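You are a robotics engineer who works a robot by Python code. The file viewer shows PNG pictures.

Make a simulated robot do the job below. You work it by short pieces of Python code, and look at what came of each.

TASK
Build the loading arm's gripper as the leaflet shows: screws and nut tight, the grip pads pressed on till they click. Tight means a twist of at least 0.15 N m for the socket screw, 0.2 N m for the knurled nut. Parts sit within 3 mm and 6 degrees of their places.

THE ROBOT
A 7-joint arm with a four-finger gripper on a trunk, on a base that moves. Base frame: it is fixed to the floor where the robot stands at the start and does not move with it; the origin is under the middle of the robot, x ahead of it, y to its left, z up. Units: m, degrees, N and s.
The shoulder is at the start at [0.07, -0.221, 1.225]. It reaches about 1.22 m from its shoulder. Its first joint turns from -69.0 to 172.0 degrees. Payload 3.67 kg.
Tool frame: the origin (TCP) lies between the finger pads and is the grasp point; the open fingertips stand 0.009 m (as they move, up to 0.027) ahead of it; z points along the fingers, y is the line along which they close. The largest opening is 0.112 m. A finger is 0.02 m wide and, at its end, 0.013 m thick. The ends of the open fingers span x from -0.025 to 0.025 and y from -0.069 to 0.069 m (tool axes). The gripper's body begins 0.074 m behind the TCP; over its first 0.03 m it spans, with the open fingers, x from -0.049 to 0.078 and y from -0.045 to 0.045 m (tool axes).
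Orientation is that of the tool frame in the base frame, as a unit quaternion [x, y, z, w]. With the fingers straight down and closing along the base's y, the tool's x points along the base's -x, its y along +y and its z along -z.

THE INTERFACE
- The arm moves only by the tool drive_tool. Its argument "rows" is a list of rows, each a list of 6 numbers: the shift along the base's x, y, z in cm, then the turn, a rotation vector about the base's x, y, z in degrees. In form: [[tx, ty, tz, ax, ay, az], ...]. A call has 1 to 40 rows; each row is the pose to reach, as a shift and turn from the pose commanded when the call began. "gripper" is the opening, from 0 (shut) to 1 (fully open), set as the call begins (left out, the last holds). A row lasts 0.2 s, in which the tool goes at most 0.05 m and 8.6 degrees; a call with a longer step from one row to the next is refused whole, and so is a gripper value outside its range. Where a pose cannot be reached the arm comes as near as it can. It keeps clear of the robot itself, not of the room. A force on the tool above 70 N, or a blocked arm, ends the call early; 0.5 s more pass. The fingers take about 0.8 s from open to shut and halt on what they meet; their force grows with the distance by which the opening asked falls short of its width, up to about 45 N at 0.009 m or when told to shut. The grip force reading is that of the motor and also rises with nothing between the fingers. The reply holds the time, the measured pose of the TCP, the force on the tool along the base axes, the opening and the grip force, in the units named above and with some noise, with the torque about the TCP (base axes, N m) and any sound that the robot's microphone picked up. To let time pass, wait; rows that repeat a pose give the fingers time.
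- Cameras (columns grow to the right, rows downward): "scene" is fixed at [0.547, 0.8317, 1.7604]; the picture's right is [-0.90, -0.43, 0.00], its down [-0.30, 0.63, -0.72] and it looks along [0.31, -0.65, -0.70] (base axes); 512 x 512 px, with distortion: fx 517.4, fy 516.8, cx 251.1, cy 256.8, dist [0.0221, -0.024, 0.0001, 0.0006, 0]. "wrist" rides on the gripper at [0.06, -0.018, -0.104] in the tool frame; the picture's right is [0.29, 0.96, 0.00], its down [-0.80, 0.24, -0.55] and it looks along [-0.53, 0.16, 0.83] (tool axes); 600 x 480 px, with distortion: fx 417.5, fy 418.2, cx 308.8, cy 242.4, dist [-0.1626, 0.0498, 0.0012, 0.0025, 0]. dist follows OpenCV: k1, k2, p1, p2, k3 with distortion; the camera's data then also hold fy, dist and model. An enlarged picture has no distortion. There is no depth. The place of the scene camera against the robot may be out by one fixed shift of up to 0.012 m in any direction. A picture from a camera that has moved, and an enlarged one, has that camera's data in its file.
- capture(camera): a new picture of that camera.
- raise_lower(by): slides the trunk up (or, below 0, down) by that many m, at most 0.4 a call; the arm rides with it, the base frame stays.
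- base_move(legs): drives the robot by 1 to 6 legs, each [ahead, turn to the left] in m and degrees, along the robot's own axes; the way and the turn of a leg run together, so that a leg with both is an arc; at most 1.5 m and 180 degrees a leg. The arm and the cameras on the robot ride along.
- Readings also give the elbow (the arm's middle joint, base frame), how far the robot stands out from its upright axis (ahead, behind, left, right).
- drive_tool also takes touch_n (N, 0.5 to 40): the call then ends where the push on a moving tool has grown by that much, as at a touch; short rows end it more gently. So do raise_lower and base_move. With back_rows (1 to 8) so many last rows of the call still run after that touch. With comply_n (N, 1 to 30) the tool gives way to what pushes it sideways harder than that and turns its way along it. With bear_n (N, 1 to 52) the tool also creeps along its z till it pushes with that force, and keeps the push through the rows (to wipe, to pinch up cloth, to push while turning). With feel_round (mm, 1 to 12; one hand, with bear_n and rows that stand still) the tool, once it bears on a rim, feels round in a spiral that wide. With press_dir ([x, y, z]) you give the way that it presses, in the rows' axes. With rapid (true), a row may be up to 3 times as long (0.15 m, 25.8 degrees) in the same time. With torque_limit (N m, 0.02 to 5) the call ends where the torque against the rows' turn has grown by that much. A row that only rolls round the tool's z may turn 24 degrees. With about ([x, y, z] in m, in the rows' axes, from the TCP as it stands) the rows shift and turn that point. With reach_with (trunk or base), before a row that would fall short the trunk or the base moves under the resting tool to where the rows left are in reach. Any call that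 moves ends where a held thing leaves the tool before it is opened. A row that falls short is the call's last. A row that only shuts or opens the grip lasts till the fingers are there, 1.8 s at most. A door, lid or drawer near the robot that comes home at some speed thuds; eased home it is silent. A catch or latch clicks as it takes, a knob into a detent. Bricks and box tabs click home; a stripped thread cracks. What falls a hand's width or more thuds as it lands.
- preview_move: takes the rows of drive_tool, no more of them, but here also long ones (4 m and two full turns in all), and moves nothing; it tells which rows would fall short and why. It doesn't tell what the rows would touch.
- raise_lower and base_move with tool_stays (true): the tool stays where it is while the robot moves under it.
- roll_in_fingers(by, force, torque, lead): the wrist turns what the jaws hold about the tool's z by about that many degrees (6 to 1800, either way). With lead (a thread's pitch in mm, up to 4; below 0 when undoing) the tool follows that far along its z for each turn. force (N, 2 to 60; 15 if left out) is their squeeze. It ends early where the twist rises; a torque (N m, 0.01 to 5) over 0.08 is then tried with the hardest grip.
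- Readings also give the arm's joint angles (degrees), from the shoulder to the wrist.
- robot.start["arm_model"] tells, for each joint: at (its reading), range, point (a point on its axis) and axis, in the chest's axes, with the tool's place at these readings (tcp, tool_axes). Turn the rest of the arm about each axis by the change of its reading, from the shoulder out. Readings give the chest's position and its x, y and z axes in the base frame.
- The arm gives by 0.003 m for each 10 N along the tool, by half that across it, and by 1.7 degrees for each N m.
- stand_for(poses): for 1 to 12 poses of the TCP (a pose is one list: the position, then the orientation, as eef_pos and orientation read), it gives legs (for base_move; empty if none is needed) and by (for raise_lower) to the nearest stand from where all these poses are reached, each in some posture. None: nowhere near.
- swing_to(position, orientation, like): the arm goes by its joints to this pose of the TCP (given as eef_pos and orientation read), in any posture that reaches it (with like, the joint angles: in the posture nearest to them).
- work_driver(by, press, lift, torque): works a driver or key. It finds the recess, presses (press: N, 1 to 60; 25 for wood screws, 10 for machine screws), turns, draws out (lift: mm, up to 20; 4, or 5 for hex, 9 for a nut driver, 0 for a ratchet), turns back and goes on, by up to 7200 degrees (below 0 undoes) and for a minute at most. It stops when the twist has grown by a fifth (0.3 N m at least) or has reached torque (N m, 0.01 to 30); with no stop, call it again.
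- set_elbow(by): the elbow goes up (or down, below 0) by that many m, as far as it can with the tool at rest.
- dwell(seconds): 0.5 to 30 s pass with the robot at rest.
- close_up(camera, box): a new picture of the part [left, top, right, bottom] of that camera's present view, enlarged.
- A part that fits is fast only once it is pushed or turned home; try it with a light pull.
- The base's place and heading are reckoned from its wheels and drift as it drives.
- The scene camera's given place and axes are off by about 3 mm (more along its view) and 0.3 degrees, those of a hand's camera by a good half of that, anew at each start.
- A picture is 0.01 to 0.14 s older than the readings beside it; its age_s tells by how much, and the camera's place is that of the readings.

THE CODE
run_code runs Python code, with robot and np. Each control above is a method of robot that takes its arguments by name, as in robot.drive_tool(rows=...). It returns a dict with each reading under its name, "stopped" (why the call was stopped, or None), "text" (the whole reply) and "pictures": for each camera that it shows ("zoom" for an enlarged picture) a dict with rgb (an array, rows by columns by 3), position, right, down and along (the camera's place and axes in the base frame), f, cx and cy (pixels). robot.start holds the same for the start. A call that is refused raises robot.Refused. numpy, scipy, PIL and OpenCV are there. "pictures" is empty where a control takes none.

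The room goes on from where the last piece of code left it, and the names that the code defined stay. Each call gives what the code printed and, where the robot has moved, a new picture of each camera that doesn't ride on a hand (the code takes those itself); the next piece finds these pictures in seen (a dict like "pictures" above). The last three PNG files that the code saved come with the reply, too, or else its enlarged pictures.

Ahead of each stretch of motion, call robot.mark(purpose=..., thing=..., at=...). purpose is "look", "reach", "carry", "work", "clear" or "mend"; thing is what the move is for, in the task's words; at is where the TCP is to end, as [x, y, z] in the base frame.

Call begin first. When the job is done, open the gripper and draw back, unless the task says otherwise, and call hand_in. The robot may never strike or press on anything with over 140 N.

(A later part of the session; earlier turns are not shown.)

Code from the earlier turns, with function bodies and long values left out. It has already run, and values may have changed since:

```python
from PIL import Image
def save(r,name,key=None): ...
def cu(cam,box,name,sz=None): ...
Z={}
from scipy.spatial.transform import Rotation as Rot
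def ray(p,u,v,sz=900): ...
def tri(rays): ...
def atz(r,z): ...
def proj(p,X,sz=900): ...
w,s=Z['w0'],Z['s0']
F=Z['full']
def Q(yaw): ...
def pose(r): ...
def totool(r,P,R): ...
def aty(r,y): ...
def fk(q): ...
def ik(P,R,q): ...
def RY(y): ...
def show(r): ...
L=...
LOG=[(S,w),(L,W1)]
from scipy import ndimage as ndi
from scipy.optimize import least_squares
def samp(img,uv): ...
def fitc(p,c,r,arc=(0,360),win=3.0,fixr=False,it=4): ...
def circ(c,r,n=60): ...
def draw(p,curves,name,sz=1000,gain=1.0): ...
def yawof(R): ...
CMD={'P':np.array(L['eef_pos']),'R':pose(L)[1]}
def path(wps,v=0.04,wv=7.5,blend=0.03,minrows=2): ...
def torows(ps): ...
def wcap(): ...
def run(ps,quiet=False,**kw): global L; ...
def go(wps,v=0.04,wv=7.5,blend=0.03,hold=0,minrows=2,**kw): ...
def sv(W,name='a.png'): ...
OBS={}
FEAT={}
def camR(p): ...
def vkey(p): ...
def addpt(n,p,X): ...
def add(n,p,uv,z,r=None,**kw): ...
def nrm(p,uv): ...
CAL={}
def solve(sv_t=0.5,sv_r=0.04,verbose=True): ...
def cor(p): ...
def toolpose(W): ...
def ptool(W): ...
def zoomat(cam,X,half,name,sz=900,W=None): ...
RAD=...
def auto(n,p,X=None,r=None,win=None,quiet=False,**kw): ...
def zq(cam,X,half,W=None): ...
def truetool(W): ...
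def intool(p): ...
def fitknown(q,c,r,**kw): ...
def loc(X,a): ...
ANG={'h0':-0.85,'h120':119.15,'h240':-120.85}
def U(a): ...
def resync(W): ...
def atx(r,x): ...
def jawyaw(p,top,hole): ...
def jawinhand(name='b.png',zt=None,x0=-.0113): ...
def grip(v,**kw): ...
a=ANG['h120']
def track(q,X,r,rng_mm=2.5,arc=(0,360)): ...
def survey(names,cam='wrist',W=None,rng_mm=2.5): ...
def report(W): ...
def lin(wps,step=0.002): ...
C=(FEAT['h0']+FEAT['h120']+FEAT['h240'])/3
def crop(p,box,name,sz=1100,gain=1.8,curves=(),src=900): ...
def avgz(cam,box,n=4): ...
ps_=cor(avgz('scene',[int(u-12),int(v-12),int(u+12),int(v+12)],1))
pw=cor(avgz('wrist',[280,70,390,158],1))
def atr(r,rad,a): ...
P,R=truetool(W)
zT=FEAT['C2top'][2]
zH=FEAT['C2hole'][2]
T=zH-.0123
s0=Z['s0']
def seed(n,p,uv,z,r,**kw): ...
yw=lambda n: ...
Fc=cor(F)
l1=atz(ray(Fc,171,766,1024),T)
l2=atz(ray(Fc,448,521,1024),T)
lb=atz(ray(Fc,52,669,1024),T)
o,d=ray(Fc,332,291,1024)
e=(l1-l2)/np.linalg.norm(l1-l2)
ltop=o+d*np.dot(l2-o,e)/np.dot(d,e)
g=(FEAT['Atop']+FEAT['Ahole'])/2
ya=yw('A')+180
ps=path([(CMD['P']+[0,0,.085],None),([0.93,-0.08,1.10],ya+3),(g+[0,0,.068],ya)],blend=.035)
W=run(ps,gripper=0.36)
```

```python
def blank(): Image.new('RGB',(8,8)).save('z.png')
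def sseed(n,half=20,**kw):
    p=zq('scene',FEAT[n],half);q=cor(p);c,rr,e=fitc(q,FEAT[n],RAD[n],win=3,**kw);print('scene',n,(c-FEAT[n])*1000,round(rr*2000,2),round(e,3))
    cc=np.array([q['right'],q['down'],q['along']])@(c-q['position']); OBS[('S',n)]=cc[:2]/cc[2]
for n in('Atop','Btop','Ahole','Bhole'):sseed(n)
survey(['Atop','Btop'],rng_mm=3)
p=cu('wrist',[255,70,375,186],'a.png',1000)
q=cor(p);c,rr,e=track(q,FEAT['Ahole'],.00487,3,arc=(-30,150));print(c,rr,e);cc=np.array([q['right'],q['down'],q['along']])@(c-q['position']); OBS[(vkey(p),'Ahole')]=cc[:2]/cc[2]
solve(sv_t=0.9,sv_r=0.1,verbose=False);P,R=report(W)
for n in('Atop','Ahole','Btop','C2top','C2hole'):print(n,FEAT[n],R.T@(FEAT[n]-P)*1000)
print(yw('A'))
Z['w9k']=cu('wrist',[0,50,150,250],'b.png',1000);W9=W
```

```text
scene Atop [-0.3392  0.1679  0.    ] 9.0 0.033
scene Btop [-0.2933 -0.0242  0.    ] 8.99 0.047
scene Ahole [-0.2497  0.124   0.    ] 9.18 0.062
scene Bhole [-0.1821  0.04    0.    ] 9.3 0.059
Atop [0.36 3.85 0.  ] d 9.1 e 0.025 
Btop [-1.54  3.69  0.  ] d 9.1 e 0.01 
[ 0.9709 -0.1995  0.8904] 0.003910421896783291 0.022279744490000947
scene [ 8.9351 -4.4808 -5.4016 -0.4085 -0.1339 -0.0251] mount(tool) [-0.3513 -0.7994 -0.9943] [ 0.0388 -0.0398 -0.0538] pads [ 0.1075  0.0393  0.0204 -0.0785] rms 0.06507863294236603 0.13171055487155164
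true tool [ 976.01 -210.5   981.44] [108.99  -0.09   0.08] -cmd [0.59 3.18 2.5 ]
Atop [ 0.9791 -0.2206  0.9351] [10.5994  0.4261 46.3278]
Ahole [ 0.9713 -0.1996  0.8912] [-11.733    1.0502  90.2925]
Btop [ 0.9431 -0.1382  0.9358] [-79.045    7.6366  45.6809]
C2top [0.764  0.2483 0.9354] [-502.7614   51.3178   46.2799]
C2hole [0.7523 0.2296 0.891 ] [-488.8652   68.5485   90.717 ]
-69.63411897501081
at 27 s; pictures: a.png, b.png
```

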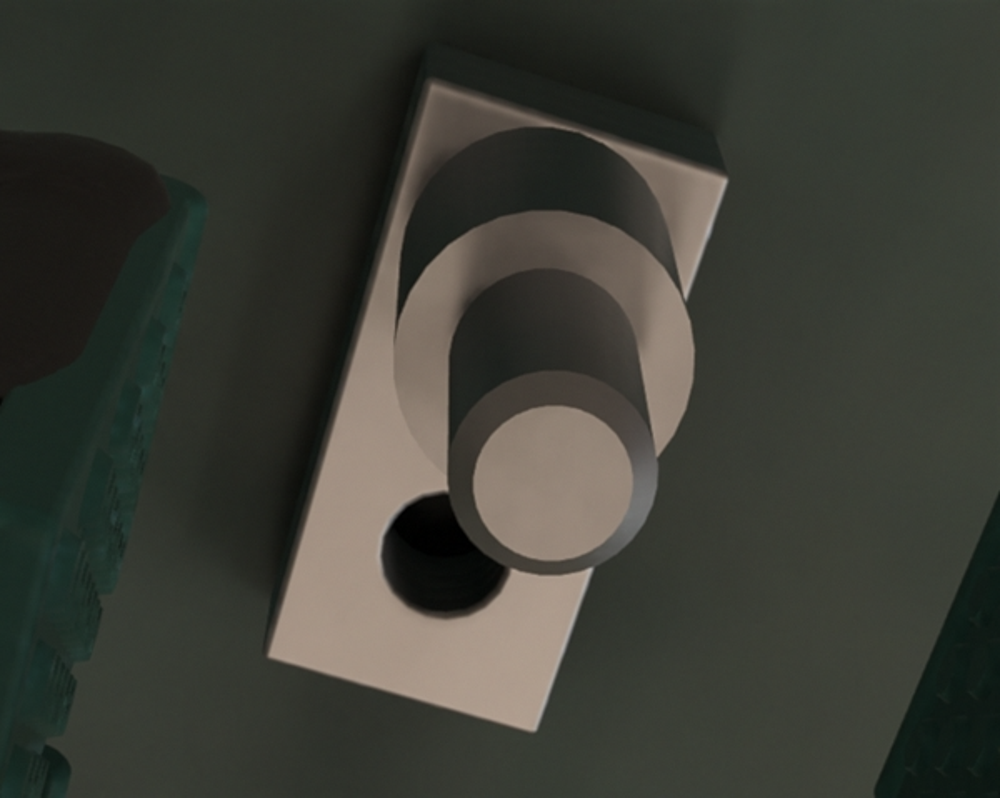

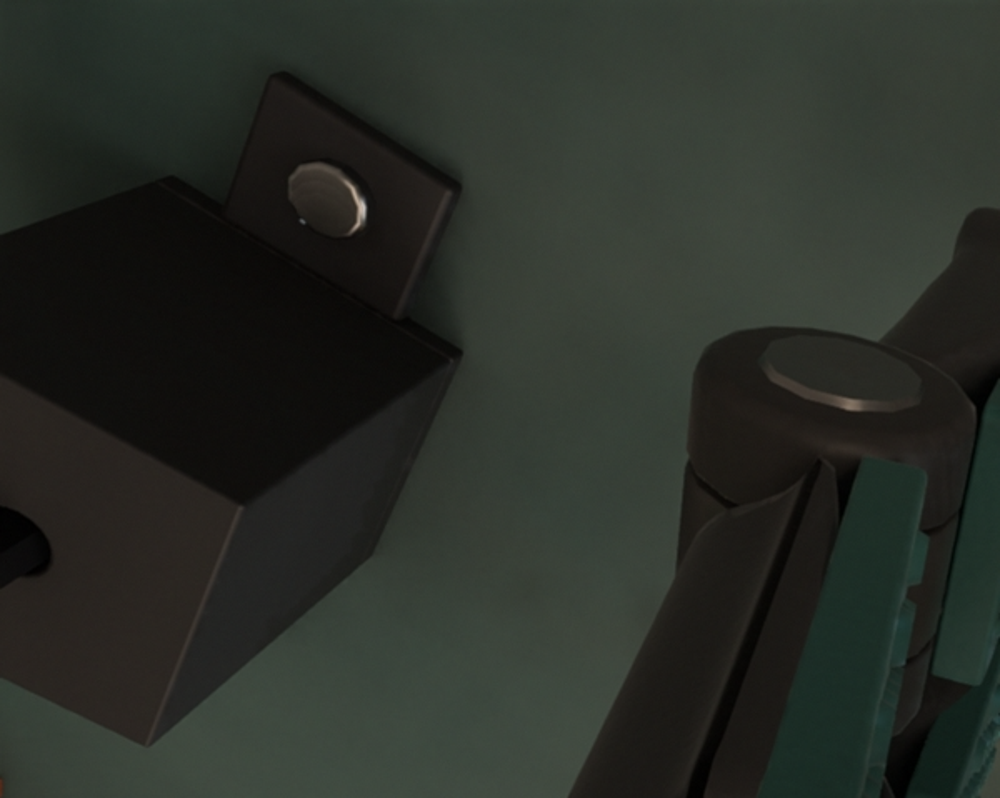

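```python
del OBS[(vkey(W),'Ahole')]
CAL['x'][:6]=[9,0,-6.6,-.2,0,.04]
solve(sv_t=1.3,sv_r=0.1,verbose=True);P,R=report(W)
q=cor(p)
for uv in[(430,78),(728,179),(267,657),(537,732)]:print(R.T@(atz(ray(q,*uv,1000),FEAT['Atop'][2]-.0445)-P)*1000)
print(R.T@(FEAT['Atop']-P)*1000)
for l in LOG[2:]:
    r=l[0];pf,Rf,_=fk(np.array(r['joint angles']));Rc=Rot.from_euler('z',20.2,degrees=True).as_matrix()
    print(r['t'],'eef-cmd',((np.array(r['eef_pos'])-l[2]['P'])*1000).round(1),'cam-cmd',((toolpose(l[1])[0]-l[2]['P'])*1000).round(1),'fk-cmd',((Rc@pf+[.196,.355,1.2245]-l[2]['P'])*1000).round(1),r['chest position'],r['robot x, y, heading'],r['trunk travel left (down, up)'])
blank()
```

```text
scene [ 8.3046 -4.2657 -5.2949 -0.3995 -0.1621 -0.0089] mount(tool) [-0.3566 -0.7997 -0.9304] [ 0.0273 -0.0453 -0.0437] pads [ 0.0828  0.0394 -0.0025 -0.0761] rms 0.05414619135134681 0.1305341370341955
[[-0.08  0.64 -0.35  0.01  0.04 -0.09]
 [-0.41  0.76  0.71 -0.02  0.1  -0.12]
 [ 0.54  0.31 -0.16  0.    0.   -0.02]
 [-1.05 -0.32  0.54 -0.01  0.02  0.01]
 [-0.07 -0.42 -0.78  0.01  0.04  0.01]
 [ 1.15 -0.62 -0.14  0.01 -0.07  0.  ]
 [-0.23 -0.25  0.3   0.01 -0.12  0.26]]
stud [ 890.7  210.6 1024.5] [0.6 0.6 1.1] 5 0.06
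h0 [925.8 210.4 983.3] [0.7 0.6 1.2] 2 0.03
h120 [873.5 241.3 983.3] [0.6 0.6 1.2] 3 0.05
h240 [872.8 180.5 983. ] [0.6 0.6 1.2] 3 0.04
nut [934.1 385.6 892.5] [0.8 1.  1.5] 5 0.09
sleeve [893.9 505.8 912.9] [0.8 1.4 1.5] 2 0.05
sp1 [1098.8  541.7  903.1] [1.4 1.6 1.6] 2 0.02
sp2 [1037.2  552.6  903. ] [1.2 1.6 1.5] 2 0.01
sp3 [1077.4  600.4  903. ] [1.3 1.8 1.6] 2 0.01
pad1 [775.3 351.9 906. ] [0.7 0.9 1.4] 2 0.04
Ctop [763.6 243.6 935.2] [0.6 0.7 1.3] 3 0.01
Chole [744.  233.4 890.7] [0.7 0.7 1.5] 3 0.0
wNL [827.7 275.4 892.5] [0.6 0.7 1.4] 4 0.05
wNR [826.1 147.2 892.3] [0.6 0.7 1.5] 3 0.04
wFL [956.  273.8 892.5] [0.8 0.7 1.5] 2 0.01
C2top [764.  248.4 935.3] [0.6 0.7 1.4] 2 0.0
C2hole [752.3 229.7 890.8] [0.7 0.7 1.5] 2 0.0
pad2 [763.4 137.6 905.9] [0.6 0.8 1.4] 3 0.02
Atop [ 979.1 -220.6  935.1] [0.9 1.2 1.6] 2 0.26
Btop [ 943.2 -138.1  935.8] [0.9 1.3 1.3] 2 0.25
true tool [ 975.92 -210.57  981.51] [108.92  -0.02   0.03] -cmd [0.5  3.11 2.57]
[19.5236 -8.7748 90.8792]
[19.1003 12.8178 90.8682]
[-24.2715  -8.835   90.8983]
[-24.254   12.7557  90.8871]
[10.5297  0.2798 46.3784]
9.1 eef-cmd [-0.9 -1.5  2.1] cam-cmd [-0.9 -2.   1. ] fk-cmd [-1.6  0.2  1.2] [0.1958, 0.3535, 1.225] [0.1959, 0.3566, 20.3] [-0.673, 0.167]
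10.7 eef-cmd [-2.2  0.6  0.8] cam-cmd [-3.5 -0.5  0.1] fk-cmd [-3.8  1.2 -0.5] [0.196, 0.3534, 1.2254] [0.1959, 0.3566, 20.3] [-0.673, 0.167]
12.0 eef-cmd [2.1 2.2 0.3] cam-cmd [1.4 1.3 1.4] fk-cmd [ 1.3  4.  -0.3] [0.1959, 0.3534, 1.2254] [0.1959, 0.3566, 20.3] [-0.673, 0.167]
12.5 eef-cmd [2.2 2.1 0.1] cam-cmd [1.4 1.1 1.1] fk-cmd [ 1.9  3.1 -0.3] [0.1959, 0.3535, 1.2254] [0.1959, 0.3566, 20.3] [-0.673, 0.167]
14.2 eef-cmd [-68.7 -10.7  10.6] cam-cmd [-67.5 -11.5  10.3] fk-cmd [-68.8 -10.    9.9] [0.1961, 0.3537, 1.2247] [0.1959, 0.3566, 20.3] [-0.673, 0.167]
15.9 eef-cmd [-1.7  0.4 -1.3] cam-cmd [-0.8 -0.4 -0.4] fk-cmd [-1.   2.1 -1.1] [0.1957, 0.3538, 1.2248] [0.1959, 0.3566, 20.3] [-0.673, 0.167]
16.4 eef-cmd [ 0.4  1.4 -2. ] cam-cmd [1.2 1.1 1. ] fk-cmd [-0.3  2.1 -1.1] [0.196, 0.3539, 1.2247] [0.1959, 0.3566, 20.3] [-0.673, 0.167]
17.2 eef-cmd [-0.3  1.1 -1.2] cam-cmd [-0.5  1.4 -0.1] fk-cmd [-1.7  3.2  0.3] [0.1961, 0.3537, 1.2247] [0.1959, 0.3566, 20.3] [-0.673, 0.167]
20.0 eef-cmd [-0.8  2.   0.6] cam-cmd [-0.6  0.9  1.5] fk-cmd [-1.5  2.2  0.1] [0.1958, 0.3538, 1.2252] [0.1959, 0.3566, 20.3] [-0.673, 0.167]
21.6 eef-cmd [-0.7 -0.3  5.7] cam-cmd [-1.8  0.3  5.9] fk-cmd [-1.   1.1  4.8] [0.1959, 0.3538, 1.2252] [0.1959, 0.3566, 20.3] [-0.673, 0.167]
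21.9 eef-cmd [ 0.1 -0.4 -0.4] cam-cmd [-1.1  0.1 -0.2] fk-cmd [-0.6  0.7 -1.3] [0.196, 0.3539, 1.2252] [0.1959, 0.3566, 20.3] [-0.673, 0.167]
22.5 eef-cmd [ 1.6 -1.8 -2. ] cam-cmd [ 0.8 -0.7 -0.2] fk-cmd [-0.6  0.6 -1.5] [0.1962, 0.3537, 1.2251] [0.1959, 0.3566, 20.3] [-0.673, 0.167]
27.2 eef-cmd [-0.2  3.1  2.2] cam-cmd [0.5 3.3 2.3] fk-cmd [-0.8  5.4  2.6] [0.1967, 0.3517, 1.2259] [0.1959, 0.3566, 20.3] [-0.673, 0.167]
at 27 s; pictures: z.png
```

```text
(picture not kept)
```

```python
print('manual B',atz(ray(cor(W),559,621,1200),.9351),FEAT['Btop'],'A',atz(ray(cor(W),645,276,1200),.9351))
print('w0',atz(ray(w,234.5,287),.94)-atz(ray(w,581,257),.94))
q=intool(p);print(fitc(q,[.0105,.0003,.0464],.00455,win=6),fitc(q,atz(ray(q,544,355,1000),.0686),.00955,arc=(-100,80),win=6))
draw(q,[circ([.0105,.0003,.0464],.00455)],'a.png',1000)
```

```text
manual B [ 0.9429 -0.1383  0.9351] [ 0.9432 -0.1381  0.9358] A [ 0.9779 -0.2205  0.9351]
w0 [ 0.035  -0.0808  0.    ]
(array([0.0103, 0.0005, 0.0464]), np.float64(0.004948381932336176), 0.052283127659475195) (array([0.0095, 0.0018, 0.0686]), np.float64(0.009592322924249358), 0.010920006825132673)
at 27 s; pictures: a.png
```

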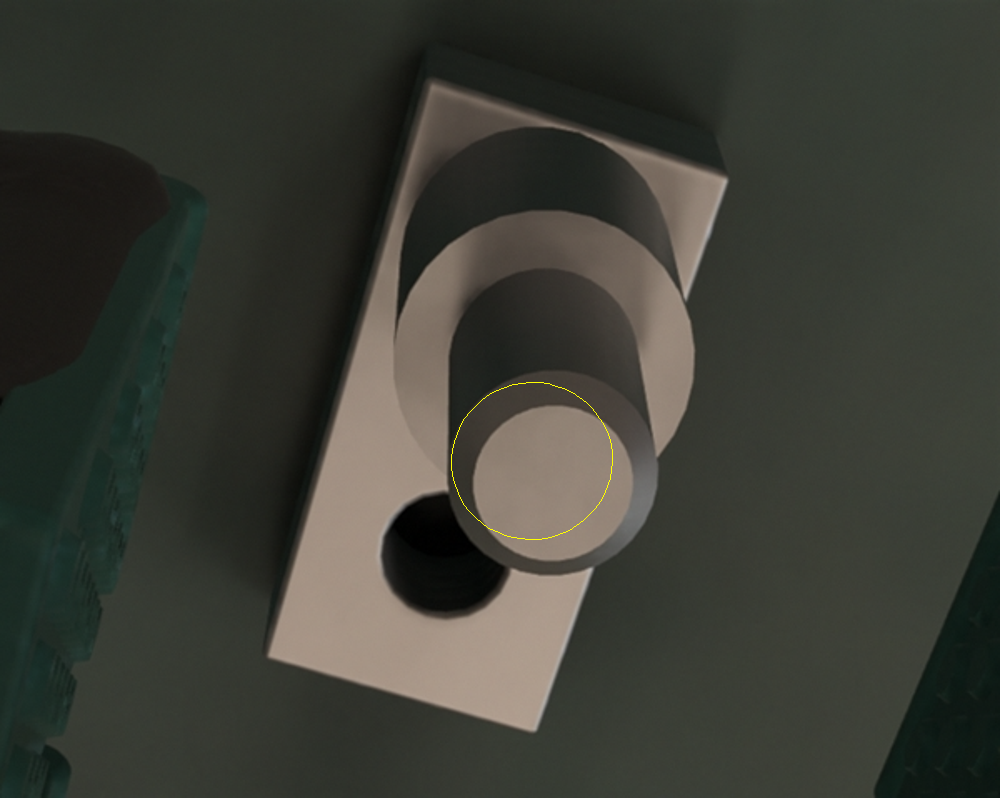

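```python
def fitc(p,c,r,arc=(0,360),win=3.0,fixr=False,it=5):
    img=ndi.gaussian_filter(p['rgb'].astype(float),(0.7,0.7,0)); c=np.array(c,float)
    th=np.radians(np.linspace(arc[0],arc[1],72,endpoint=False)); e=np.c_[np.cos(th),np.sin(th),0*th]
    for k in range(it):
        uv=proj(p,c+r*e,None); t=proj(p,c+r*(e+1e-3*np.c_[-e[:,1],e[:,0],0*th]),None)-uv
        n=np.c_[t[:,1],-t[:,0]];n/=np.linalg.norm(n,axis=1)[:,None]
        ww=win if k<3 else min(win,1.5)
        s=np.arange(-ww,ww+.01,.1); U_=uv[:,None]+s[None,:,None]*n[:,None]
        g=np.linalg.norm(samp(img,U_+.5*n[:,None])-samp(img,U_-.5*n[:,None]),axis=-1)
        g=ndi.gaussian_filter1d(g,3,axis=1)
        j=g.argmax(1); gm=g.max(1); ok=(j>0)&(j<len(s)-1)&(gm>0.2*np.median(gm))
        if ok.sum()<8: return c,r,9
        X=np.array([atz(ray(p,*U_[i,j[i]],None),c[2])[:2] for i in np.where(ok)[0]])
        f=lambda a:(np.linalg.norm(X-a[:2],axis=1)-(r if fixr else a[2]))*1000
        o=least_squares(f,[c[0],c[1],r],loss='cauchy',f_scale=0.25 if k<2 else 0.08,x_scale=1e-3); c[:2]=o.x[:2]
        if not fixr: r=o.x[2]
    return c,r,float(np.percentile(np.r_[abs(o.fun),np.ones(72-len(X))],72))
survey(['Atop','Btop'],rng_mm=4)
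solve(sv_t=1.0,sv_r=0.1,verbose=False);P,R=report(W);C=(FEAT['h0']+FEAT['h120']+FEAT['h240'])/3
tt=R.T@(FEAT['Atop']-P);print(tt*1000,FEAT['Atop'],FEAT['C2top'],C)
CMD['P']=P.copy()
d=R@(tt-np.array([.0125,0,-.0245]));print(d)
W=go([(P+d*[1,1,.4],None),(P+d,None)],v=.03);ptool(W)
def jawflip(name,zt,x0=.0125):
    p=robot.close_up(camera='wrist',box=[170,90,470,330])['pictures']['zoom'];q=intool(p)
    t,r1,e1=track(q,np.array([x0,0,zt]),.00455,3);t=q['position']+(t-q['position'])*.00456/r1
    h,r2,e2=track(q,t+[0,0,.0222],.00957,2,arc=(-120,90))
    print('top',t*1000,round(r1*2000,2),round(e1,2),'shoulder',h*1000,round(r2*2000,2),round(e2,2))
    draw(q,[circ(t,.00456),circ(h,r2)],name,1200);return t,h,p
t,hh,p=jawflip('a.png',-.0245)
```

```text
Atop [-1.75  0.37  0.  ] d 9.06 e 0.008 
Btop [-0.24 -0.11  0.  ] d 9.04 e 0.017 
scene [ 8.8381 -0.4631 -6.4725 -0.231  -0.0384  0.0292] mount(tool) [-0.3432 -0.9162 -0.9979] [ 0.0263 -0.0006 -0.0489] pads [ 0.1187  0.0368  0.0294 -0.0804] rms 0.02075804846239162 0.1304369157891048
true tool [ 975.79 -210.52  981.27] [109.19  -0.04   0.07] -cmd [0.37 3.16 2.32]
[10.3392  1.5465 44.2525] [ 0.9778 -0.2207  0.937 ] [0.7639 0.2484 0.9349] [0.8907 0.2107 0.983 ]
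[-0.0021  0.0016 -0.0688]
t 29.0 stop None pos [0.9746, -0.2126, 0.9109] rot [109.22   0.09   0.07] F [0.0, 0.0, 0.5] M [-0.03, 0.0, 0.04] open 0.0404 gf 0.1 q [149.1, 48.6, -30.6, 92.0, -28.4, -38.0, -119.4]
   > joints allow a turn about the tool's z of: [360.0, -70.0]
   cmd [ 0.9737 -0.2089  0.9125] meas-cmd [ 0.9304 -3.6945 -1.6168] cam in cmd tool [  64.4429  -18.3691 -102.3832]
   tool by cam [ 975.5 -212.8  911. ] [109.21  -0.06   0.16] -cmd [ 1.8 -3.9 -1.5]
top [  7.8238   0.2495 -22.9502] 8.95 0.01 shoulder [ 7.8421  0.2841 -0.7502] 19.27 0.03
at 29 s; pictures: scene, a.png
```

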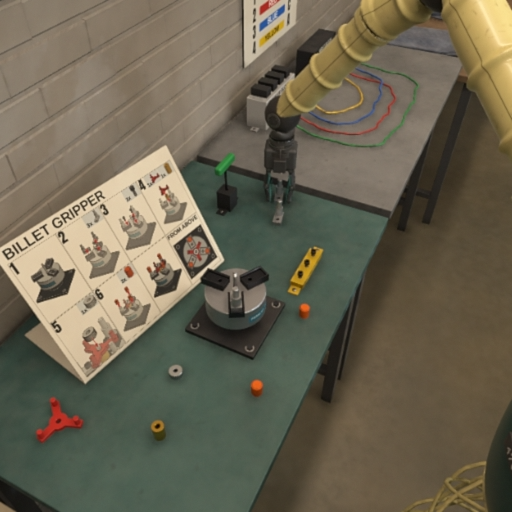

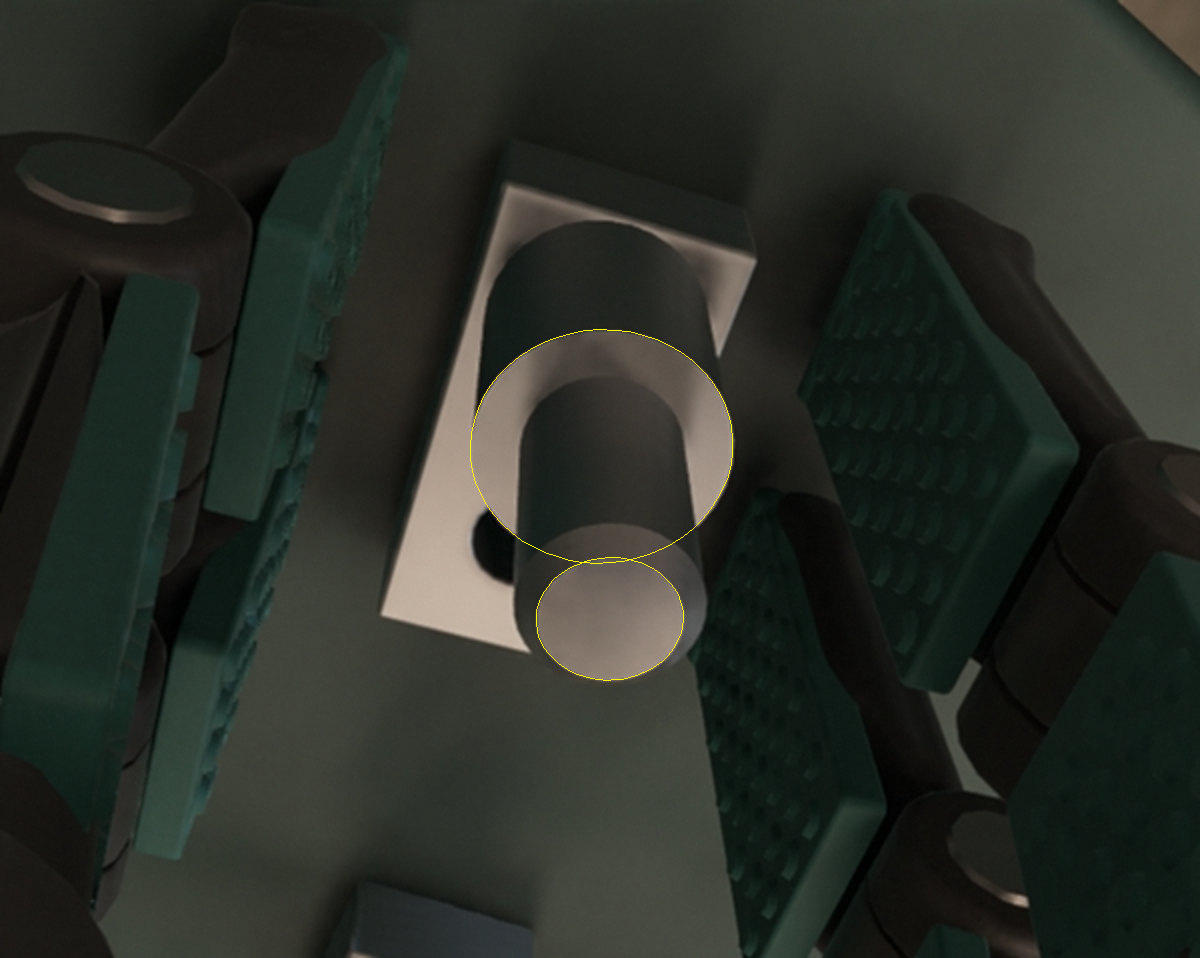

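```python
CMD['P']=CMD['P']+np.array([.0008,-.0035,-.0017])
W=grip(0);t,hh,p=jawflip('a.png',-.0235,.008)
q=intool(p)
```

```text
t 29.8 stop None pos [0.9757, -0.2135, 0.9107] rot [109.22   0.09   0.07] F [-0.3, 0.4, 0.7] M [0.0, -0.02, 0.04] open 0.0219 gf 45.2 q [149.1, 48.7, -30.5, 91.9, -28.4, -38.0, -119.4]
   > mean force: [-0.02, -0.02, 0.1]
   > joints allow a turn about the tool's z of: [360.0, -70.0]
   cmd [ 0.9745 -0.2124  0.9108] meas-cmd [ 1.2304 -1.0945 -0.1168] cam in cmd tool [  62.491   -19.1503 -103.1832]
top [  6.419    0.2177 -24.2735] 9.21 0.01 shoulder [ 6.51    0.1429 -2.0735] 19.29 0.03
at 30 s; pictures: scene, a.png
```

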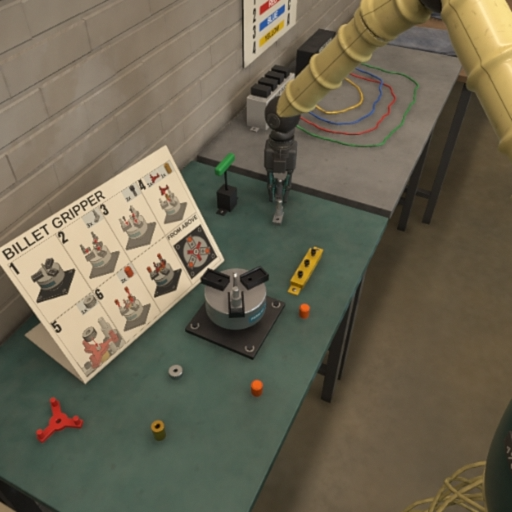

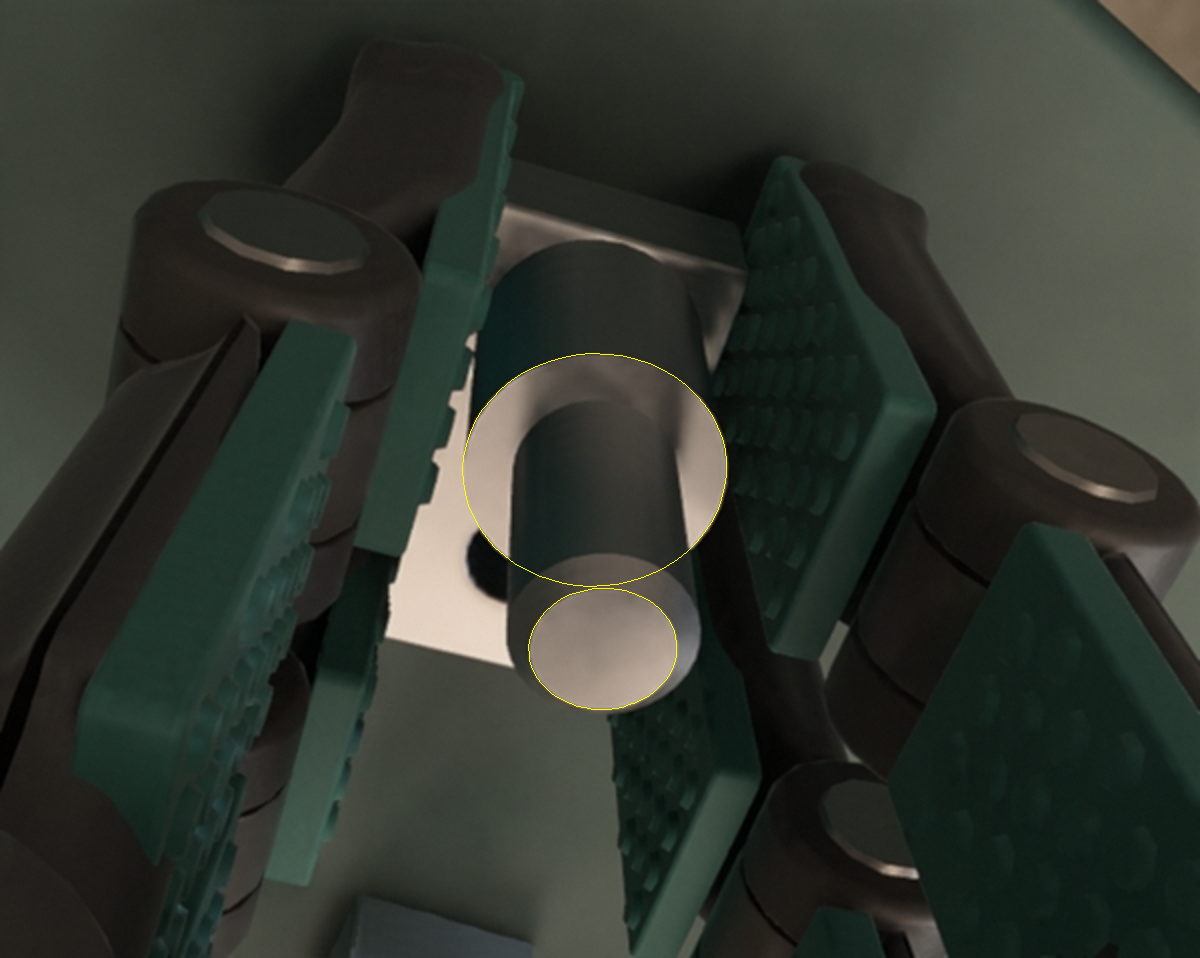

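```python
a=ANG['h240'];y=a+180
seat=C+.0573*U(a)-RY(y)@(t+[0,0,.057])
robot.mark(purpose='carry',thing='second gripper finger (jaw with post)',at=list(seat))
h=seat-.0008*U(a)
W=go([(CMD['P']+[0,0,.10],105),(h+[.005,-.03,.04],y+3),(h+[0,0,.012],y)],blend=.04,v=.038,hold=1);ptool(W);sv(W)
t,hh,p=jawflip('b.png',t[2],t[0])
Z['s9']=zoomat('scene',C+.05*U(a)+[0,0,.03],35,'c.png');
```

```text
t 34.1 stop None pos [0.8665, 0.1661, 1.0293] rot [58.92  0.21  0.14] F [-1.0, -0.7, -0.2] M [-0.01, 0.01, 0.01] open 0.0219 gf 45.3 q [152.1, 7.7, -19.4, 124.8, 5.9, -26.7, -64.7]
   > joints allow a turn about the tool's z of: [130.0, -170.0]
   cmd [0.8652 0.1676 1.0278] meas-cmd [ 1.3052 -1.4722  1.5398] cam in cmd tool [  60.1395  -19.3873 -104.5398]
   tool by cam [ 866.2  166.7 1028.3] [59.05  0.14  0.02] -cmd [ 1.  -0.8  0.5]
top [  6.0472   0.3788 -23.7854] 9.07 0.04 shoulder [ 6.2219  0.2531 -1.5854] 19.33 0.03
at 34 s; pictures: scene, a.png, b.png, c.png
```

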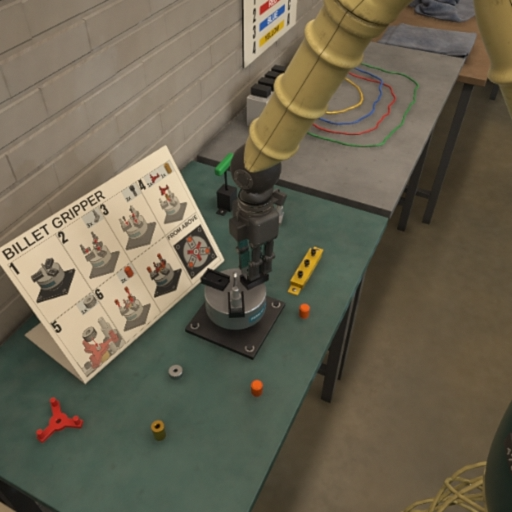

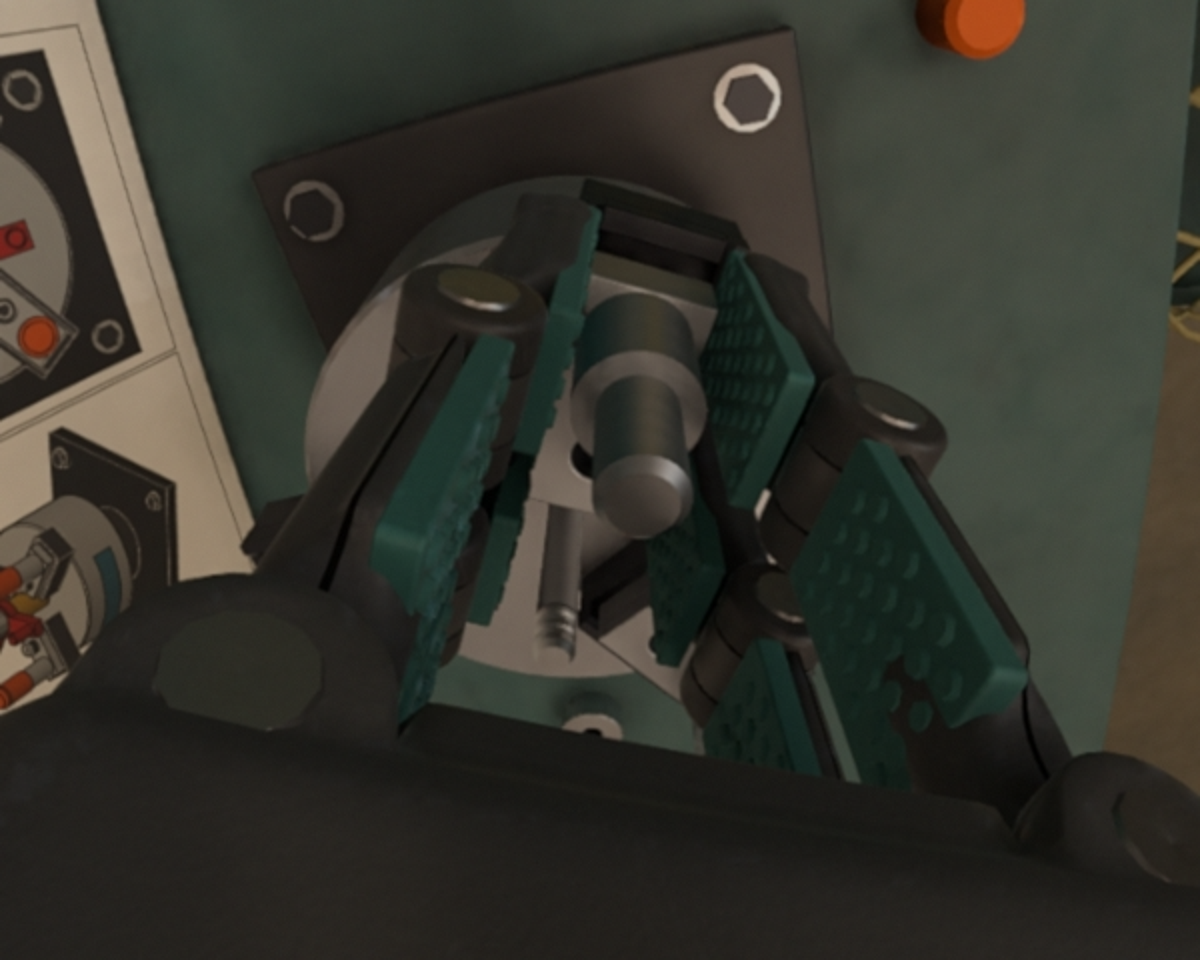

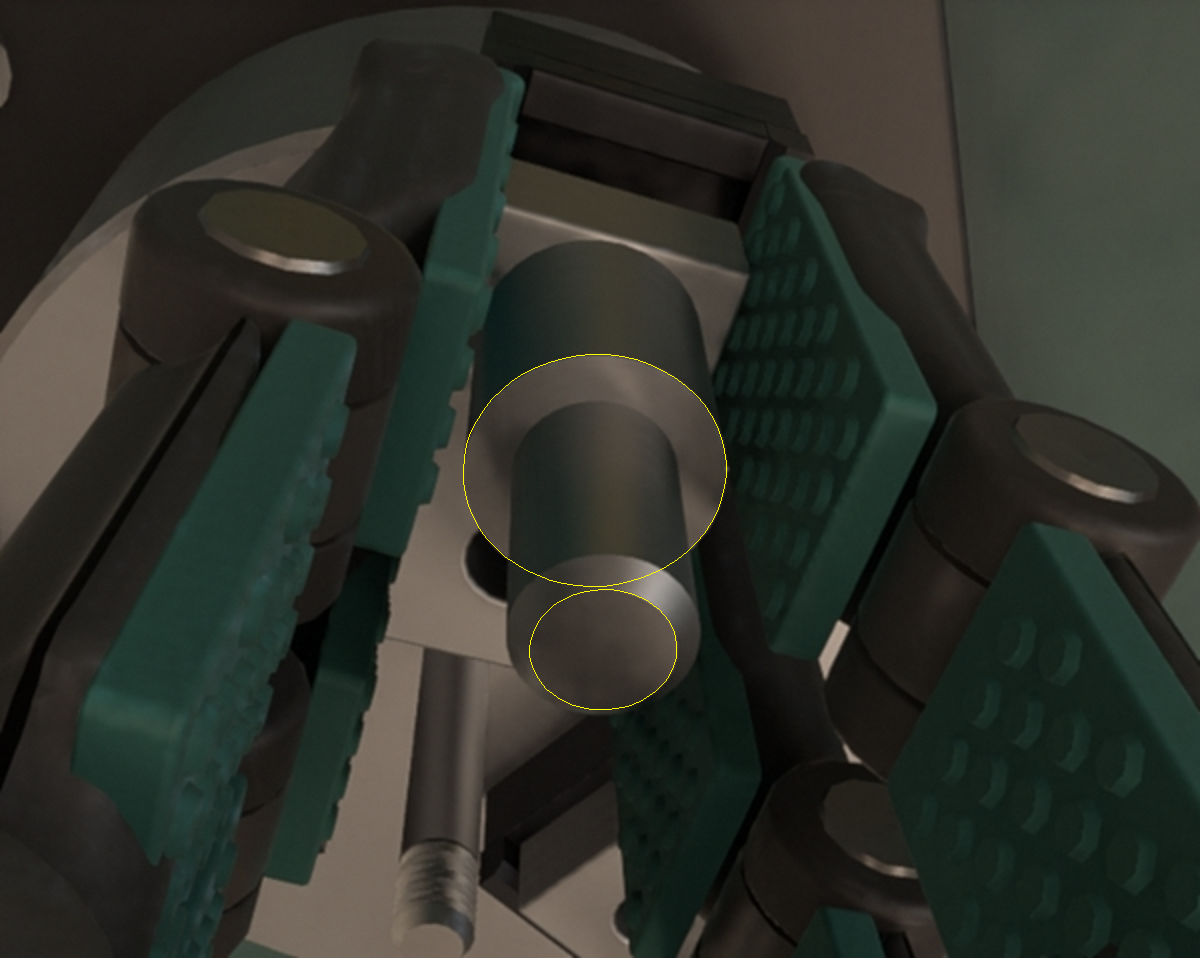

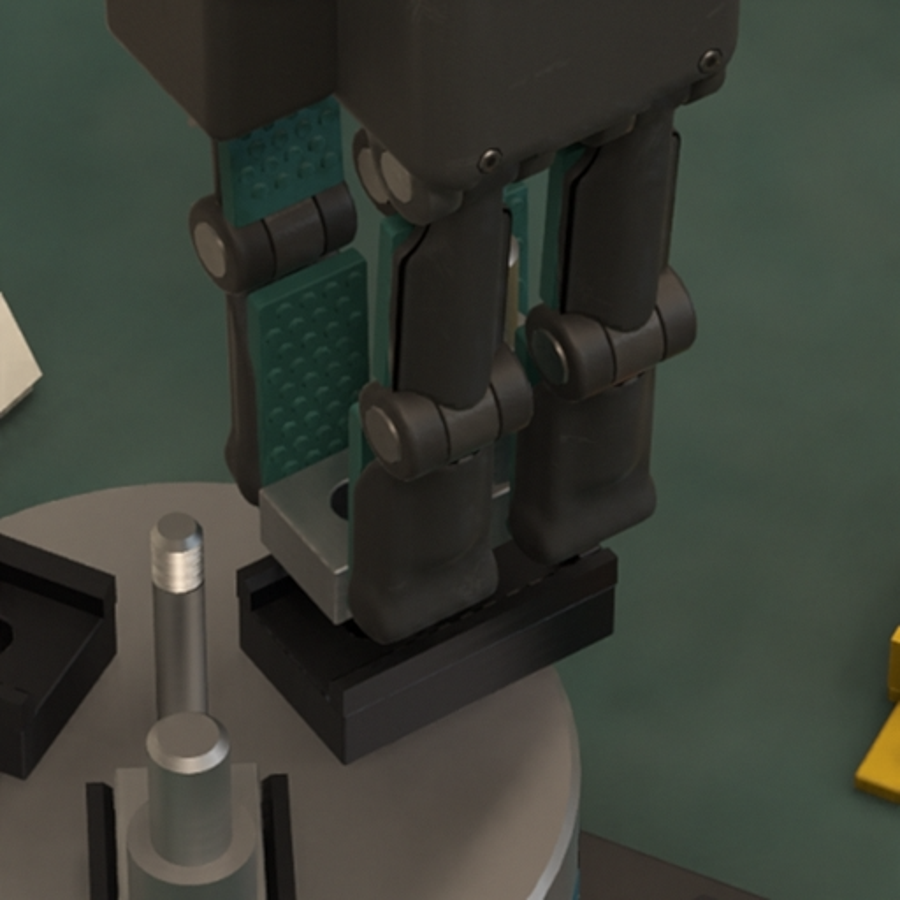

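```python
FEAT['wFR']=FEAT['wFL']+FEAT['wNR']-FEAT['wNL']
survey(['stud','wNR','wFR'],rng_mm=2.5);solve(sv_t=1.0,sv_r=0.1,verbose=False);P,R=report(W);C=(FEAT['h0']+FEAT['h120']+FEAT['h240'])/3
t=np.array([.00635,.0002,-.0242])
print('top',loc(P+R@t,a),'bottom',loc(P+R@(t+[0,0,.057]),a))
q=cor(p);zf=(P+R@t)[2]-.0445
print('endwall',[loc(atz(ray(q,*uv,1200),C[2]+.0047),a) for uv in[(535,70),(770,140),(522,114),(755,180)]])
print('foot',[loc(atz(ray(q,*uv,1200),zf),a) for uv in[(503,205),(749,275),(388,638),(510,666)]])
qs=cor(Z['s9']);print('scene foot',[loc(atz(ray(qs,*uv),z),a) for uv,z in[((260,490),zf),((333,573),zf),((335,624),zf-.0123),((346,764),C[2]-.012),((612,633),C[2]-.012)]])
blank()
```

```text
stud [-0.65 -0.46  0.  ] d 5.99 e 0.037 
wNR [-0.6  -0.25  0.  ] d 17.93 e 0.057 
wFR [-0.92 -0.25  0.  ] d 17.92 e 0.055 
scene [ 8.7827 -0.3883 -6.4819 -0.2299 -0.0352  0.0268] mount(tool) [-0.3505 -0.9177 -0.9831] [ 0.0251  0.0002 -0.0485] pads [ 0.1123  0.0358  0.0229 -0.0794] rms 0.020527708110387635 0.13018876708539867
true tool [ 866.65  166.93 1028.47] [59.04  0.12  0.02] -cmd [ 1.46 -0.65  0.71]
top [56.17  1.69 69.71] bottom [56.21  1.57 12.71]
endwall [array([71.97, 11.16,  4.7 ]), array([ 72.09, -11.23,   4.7 ]), array([67.87, 11.19,  4.7 ]), array([ 68.2 , -11.23,   4.7 ])]
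foot [array([66.28, 12.01, 25.21]), array([66.36, -9.06, 25.21]), array([22.4 , 11.11, 25.21]), array([22.56, -0.91, 25.21])]
scene foot [array([23.08, 12.68, 25.21]), array([22.81, -8.66, 25.21]), array([23.39, -8.19, 12.91]), array([ 20.92, -14.88, -12.  ]), array([ 72.14, -14.85, -12.  ])]
at 34 s; pictures: z.png
```

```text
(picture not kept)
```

```python
def touchrun(ps,**kw):
    P0=CMD['P'].copy();W=run(ps,**kw)
    if L['stopped']:
        m=(np.array(L['eef_pos'])+toolpose(W)[0])/2-OFF
        zs=np.array([P0[2]]+[p_[0][2] for p_ in ps]);Ps=np.array([P0]+[p_[0] for p_ in ps])
        CMD['P']=np.array([np.interp(-m[2],-zs,Ps[:,k]) for k in range(3)]);print('   cmd now',CMD['P'])
    return W
OFF=np.zeros(3)
CMD['P']=CMD['P']+[.001,-.0005,.0004]
p0=CMD['P']-.00165*U(a+90)+.0003*U(a)
ps=[(p0+[0,0,-d]+o*U(a),RY(y+.1)) for d,o in[(.002,0),(.0045,0),(.007,0),(.009,0),(.0105,.0003),(.0115,.0005),(.0125,.0005),(.0135,.0005),(.0145,.0005),(.0155,.0005)]]
W=touchrun(ps,touch_n=3)
def locate(W,names,**kw):
    global C
    survey(names,W=W,**kw);solve(sv_t=1.0,sv_r=0.1,verbose=False);C=(FEAT['h0']+FEAT['h120']+FEAT['h240'])/3;return report(W)
P,R=locate(W,['stud','wNR','wFR'])
print('bottom',loc(P+R@(t+[0,0,.057]),a))
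_=jawflip('b.png',t[2],t[0])
Z['s9']=zoomat('scene',C+.04*U(a)+[0,0,.01],25,'c.png');
```

```text
t 35.7 stop stopped in row 6: the force on the tool changed by as much as was asked; the commanded pose now lies on the row's line, as far along as the tool got pos [0.8632, 0.1664, 1.0194] rot [58.92  0.21  0.14] F [-0.3, -0.8, 1.4] M [-0.01, 0.01, 0.01] open 0.0219 gf 44.6 q [151.3, 8.1, -19.3, 125.1, 5.8, -25.6, -64.7]
   > joints allow a turn about the tool's z of: [130.0, -170.0]
   > stopped in row 6: the force on the tool changed by as much as was asked; the commanded pose now lies on the row's line, as far along as the tool got
   cmd [0.8644 0.1672 1.0127] meas-cmd [-1.168  -0.8315  6.7398] cam in cmd tool [  61.9533  -17.5799 -109.9398]
   cmd now [0.8646 0.1676 1.019 ]
stud [-1.67 -1.6   0.  ] d 5.95 e 0.026 
wNR [-1.34 -0.71  0.  ] d 17.85 e 0.047 
wFR [-2.24 -0.85  0.  ] d 17.84 e 0.06 
scene [ 8.5769 -0.0466 -6.4231 -0.2249 -0.0296  0.0225] mount(tool) [-0.3611 -0.9255 -0.9575] [ 0.022   0.0033 -0.0478] pads [ 0.1019  0.034   0.0119 -0.0777] rms 0.020386938229207115 0.12978565261313388
true tool [ 864.13  166.17 1019.31] [58.98  0.13  0.02] -cmd [-0.47 -1.46  0.34]
bottom [58.06 -0.12  3.78]
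top [  6.0278   0.3766 -23.7569] 9.07 0.07 shoulder [ 6.201   0.2513 -1.5569] 19.33 0.03
at 36 s; pictures: scene, b.png, c.png
```

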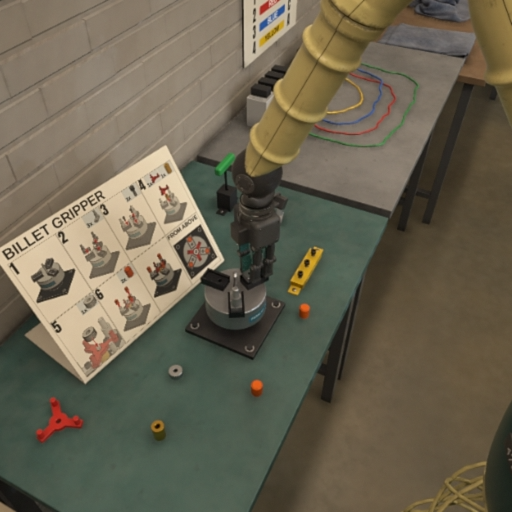

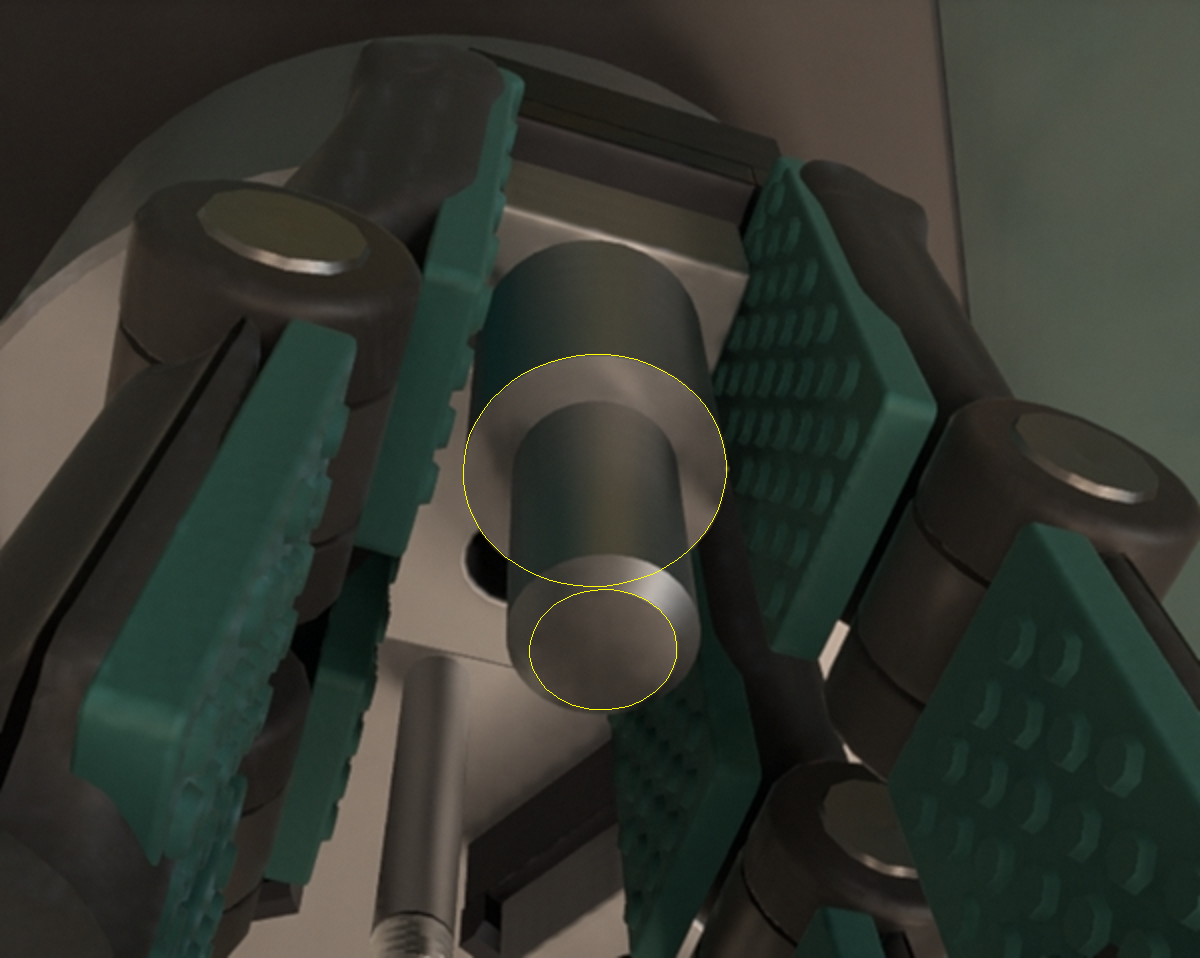

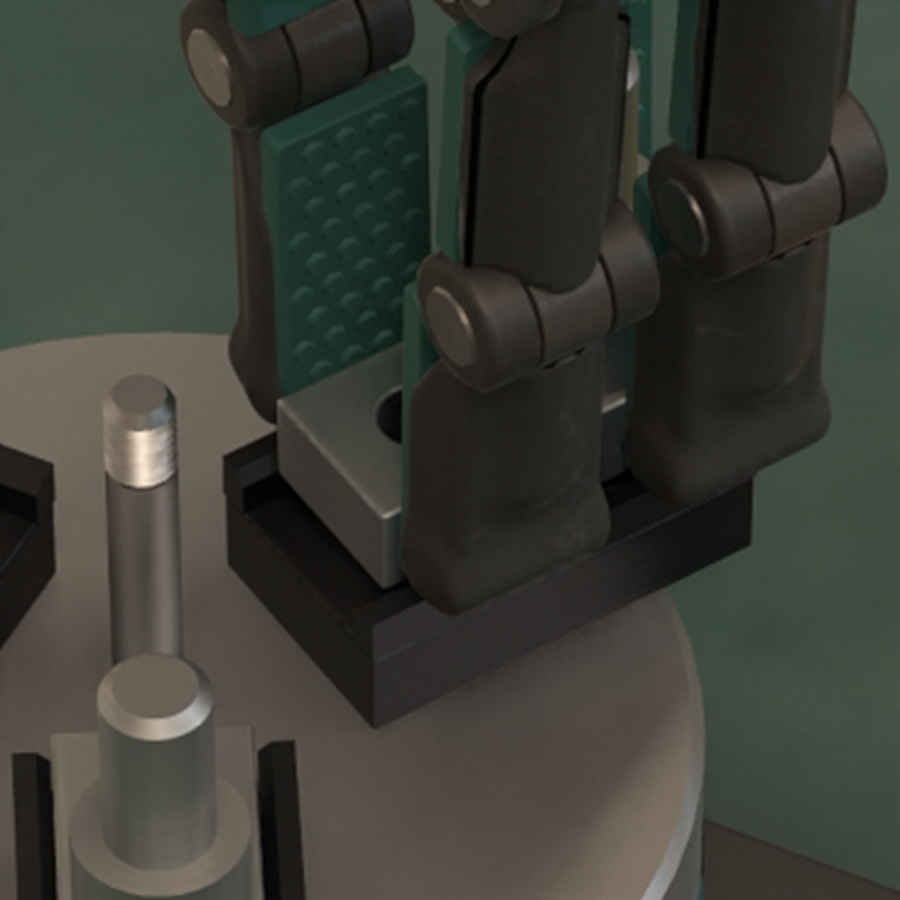

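```python
p0=CMD['P'].copy()
ps=[(p0+[0,0,-d]+o*U(a),CMD['R']) for d,o in[(-.0003,-.001),(0,-.001),(.001,-.001),(.002,-.001),(.003,-.001),(.004,-.001),(.005,-.001),(.006,-.001),(.007,-.001)]]
W=touchrun(ps,touch_n=3)
P,R=locate(W,['stud','wNR','wFR'])
print('bottom',loc(P+R@(t+[0,0,.057]),a))
_=jawflip('b.png',t[2],t[0])
Z['s9']=zoomat('scene',C+.04*U(a)+[0,0,.01],25,'c.png');
```

```text
t 37.1 stop stopped in row 4: the force on the tool changed by as much as was asked; the commanded pose now lies on the row's line, as far along as the tool got pos [0.8649, 0.1666, 1.0192] rot [58.92  0.21  0.14] F [0.9, -0.4, 1.3] M [-0.02, 0.03, -0.01] open 0.0219 gf 44.6 q [151.3, 8.0, -19.2, 125.2, 5.8, -25.6, -64.6]
   > joints allow a turn about the tool's z of: [130.0, -170.0]
   > stopped in row 4: the force on the tool changed by as much as was asked; the commanded pose now lies on the row's line, as far along as the tool got
   cmd [0.8651 0.1685 1.012 ] meas-cmd [-0.2185 -1.8879  7.2228] cam in cmd tool [  62.4572  -17.821  -110.5228]
   cmd now [0.8651 0.1685 1.0188]
stud [-0.74 -1.27  0.  ] d 5.95 e 0.024 
wNR [-0.39 -0.49  0.  ] d 17.87 e 0.05 
wFR [-0.81 -0.49  0.  ] d 18.03 e 0.058 
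scene [ 8.4133  0.2439 -6.3516 -0.2198 -0.0284  0.022 ] mount(tool) [-0.3604 -0.931  -0.9502] [ 0.0195  0.005  -0.048 ] pads [ 0.0999  0.0336  0.0092 -0.0774] rms 0.020346314513363488 0.12972695315692206
true tool [ 863.95  166.75 1019.17] [59.    0.19  0.03] -cmd [-1.17 -1.74  0.34]
bottom [57.63 -0.6   3.8 ]
top [  6.0329   0.3786 -23.7654] 9.07 0.05 shoulder [ 6.2105  0.2481 -1.5654] 19.33 0.03
at 37 s; pictures: scene, b.png, c.png
```

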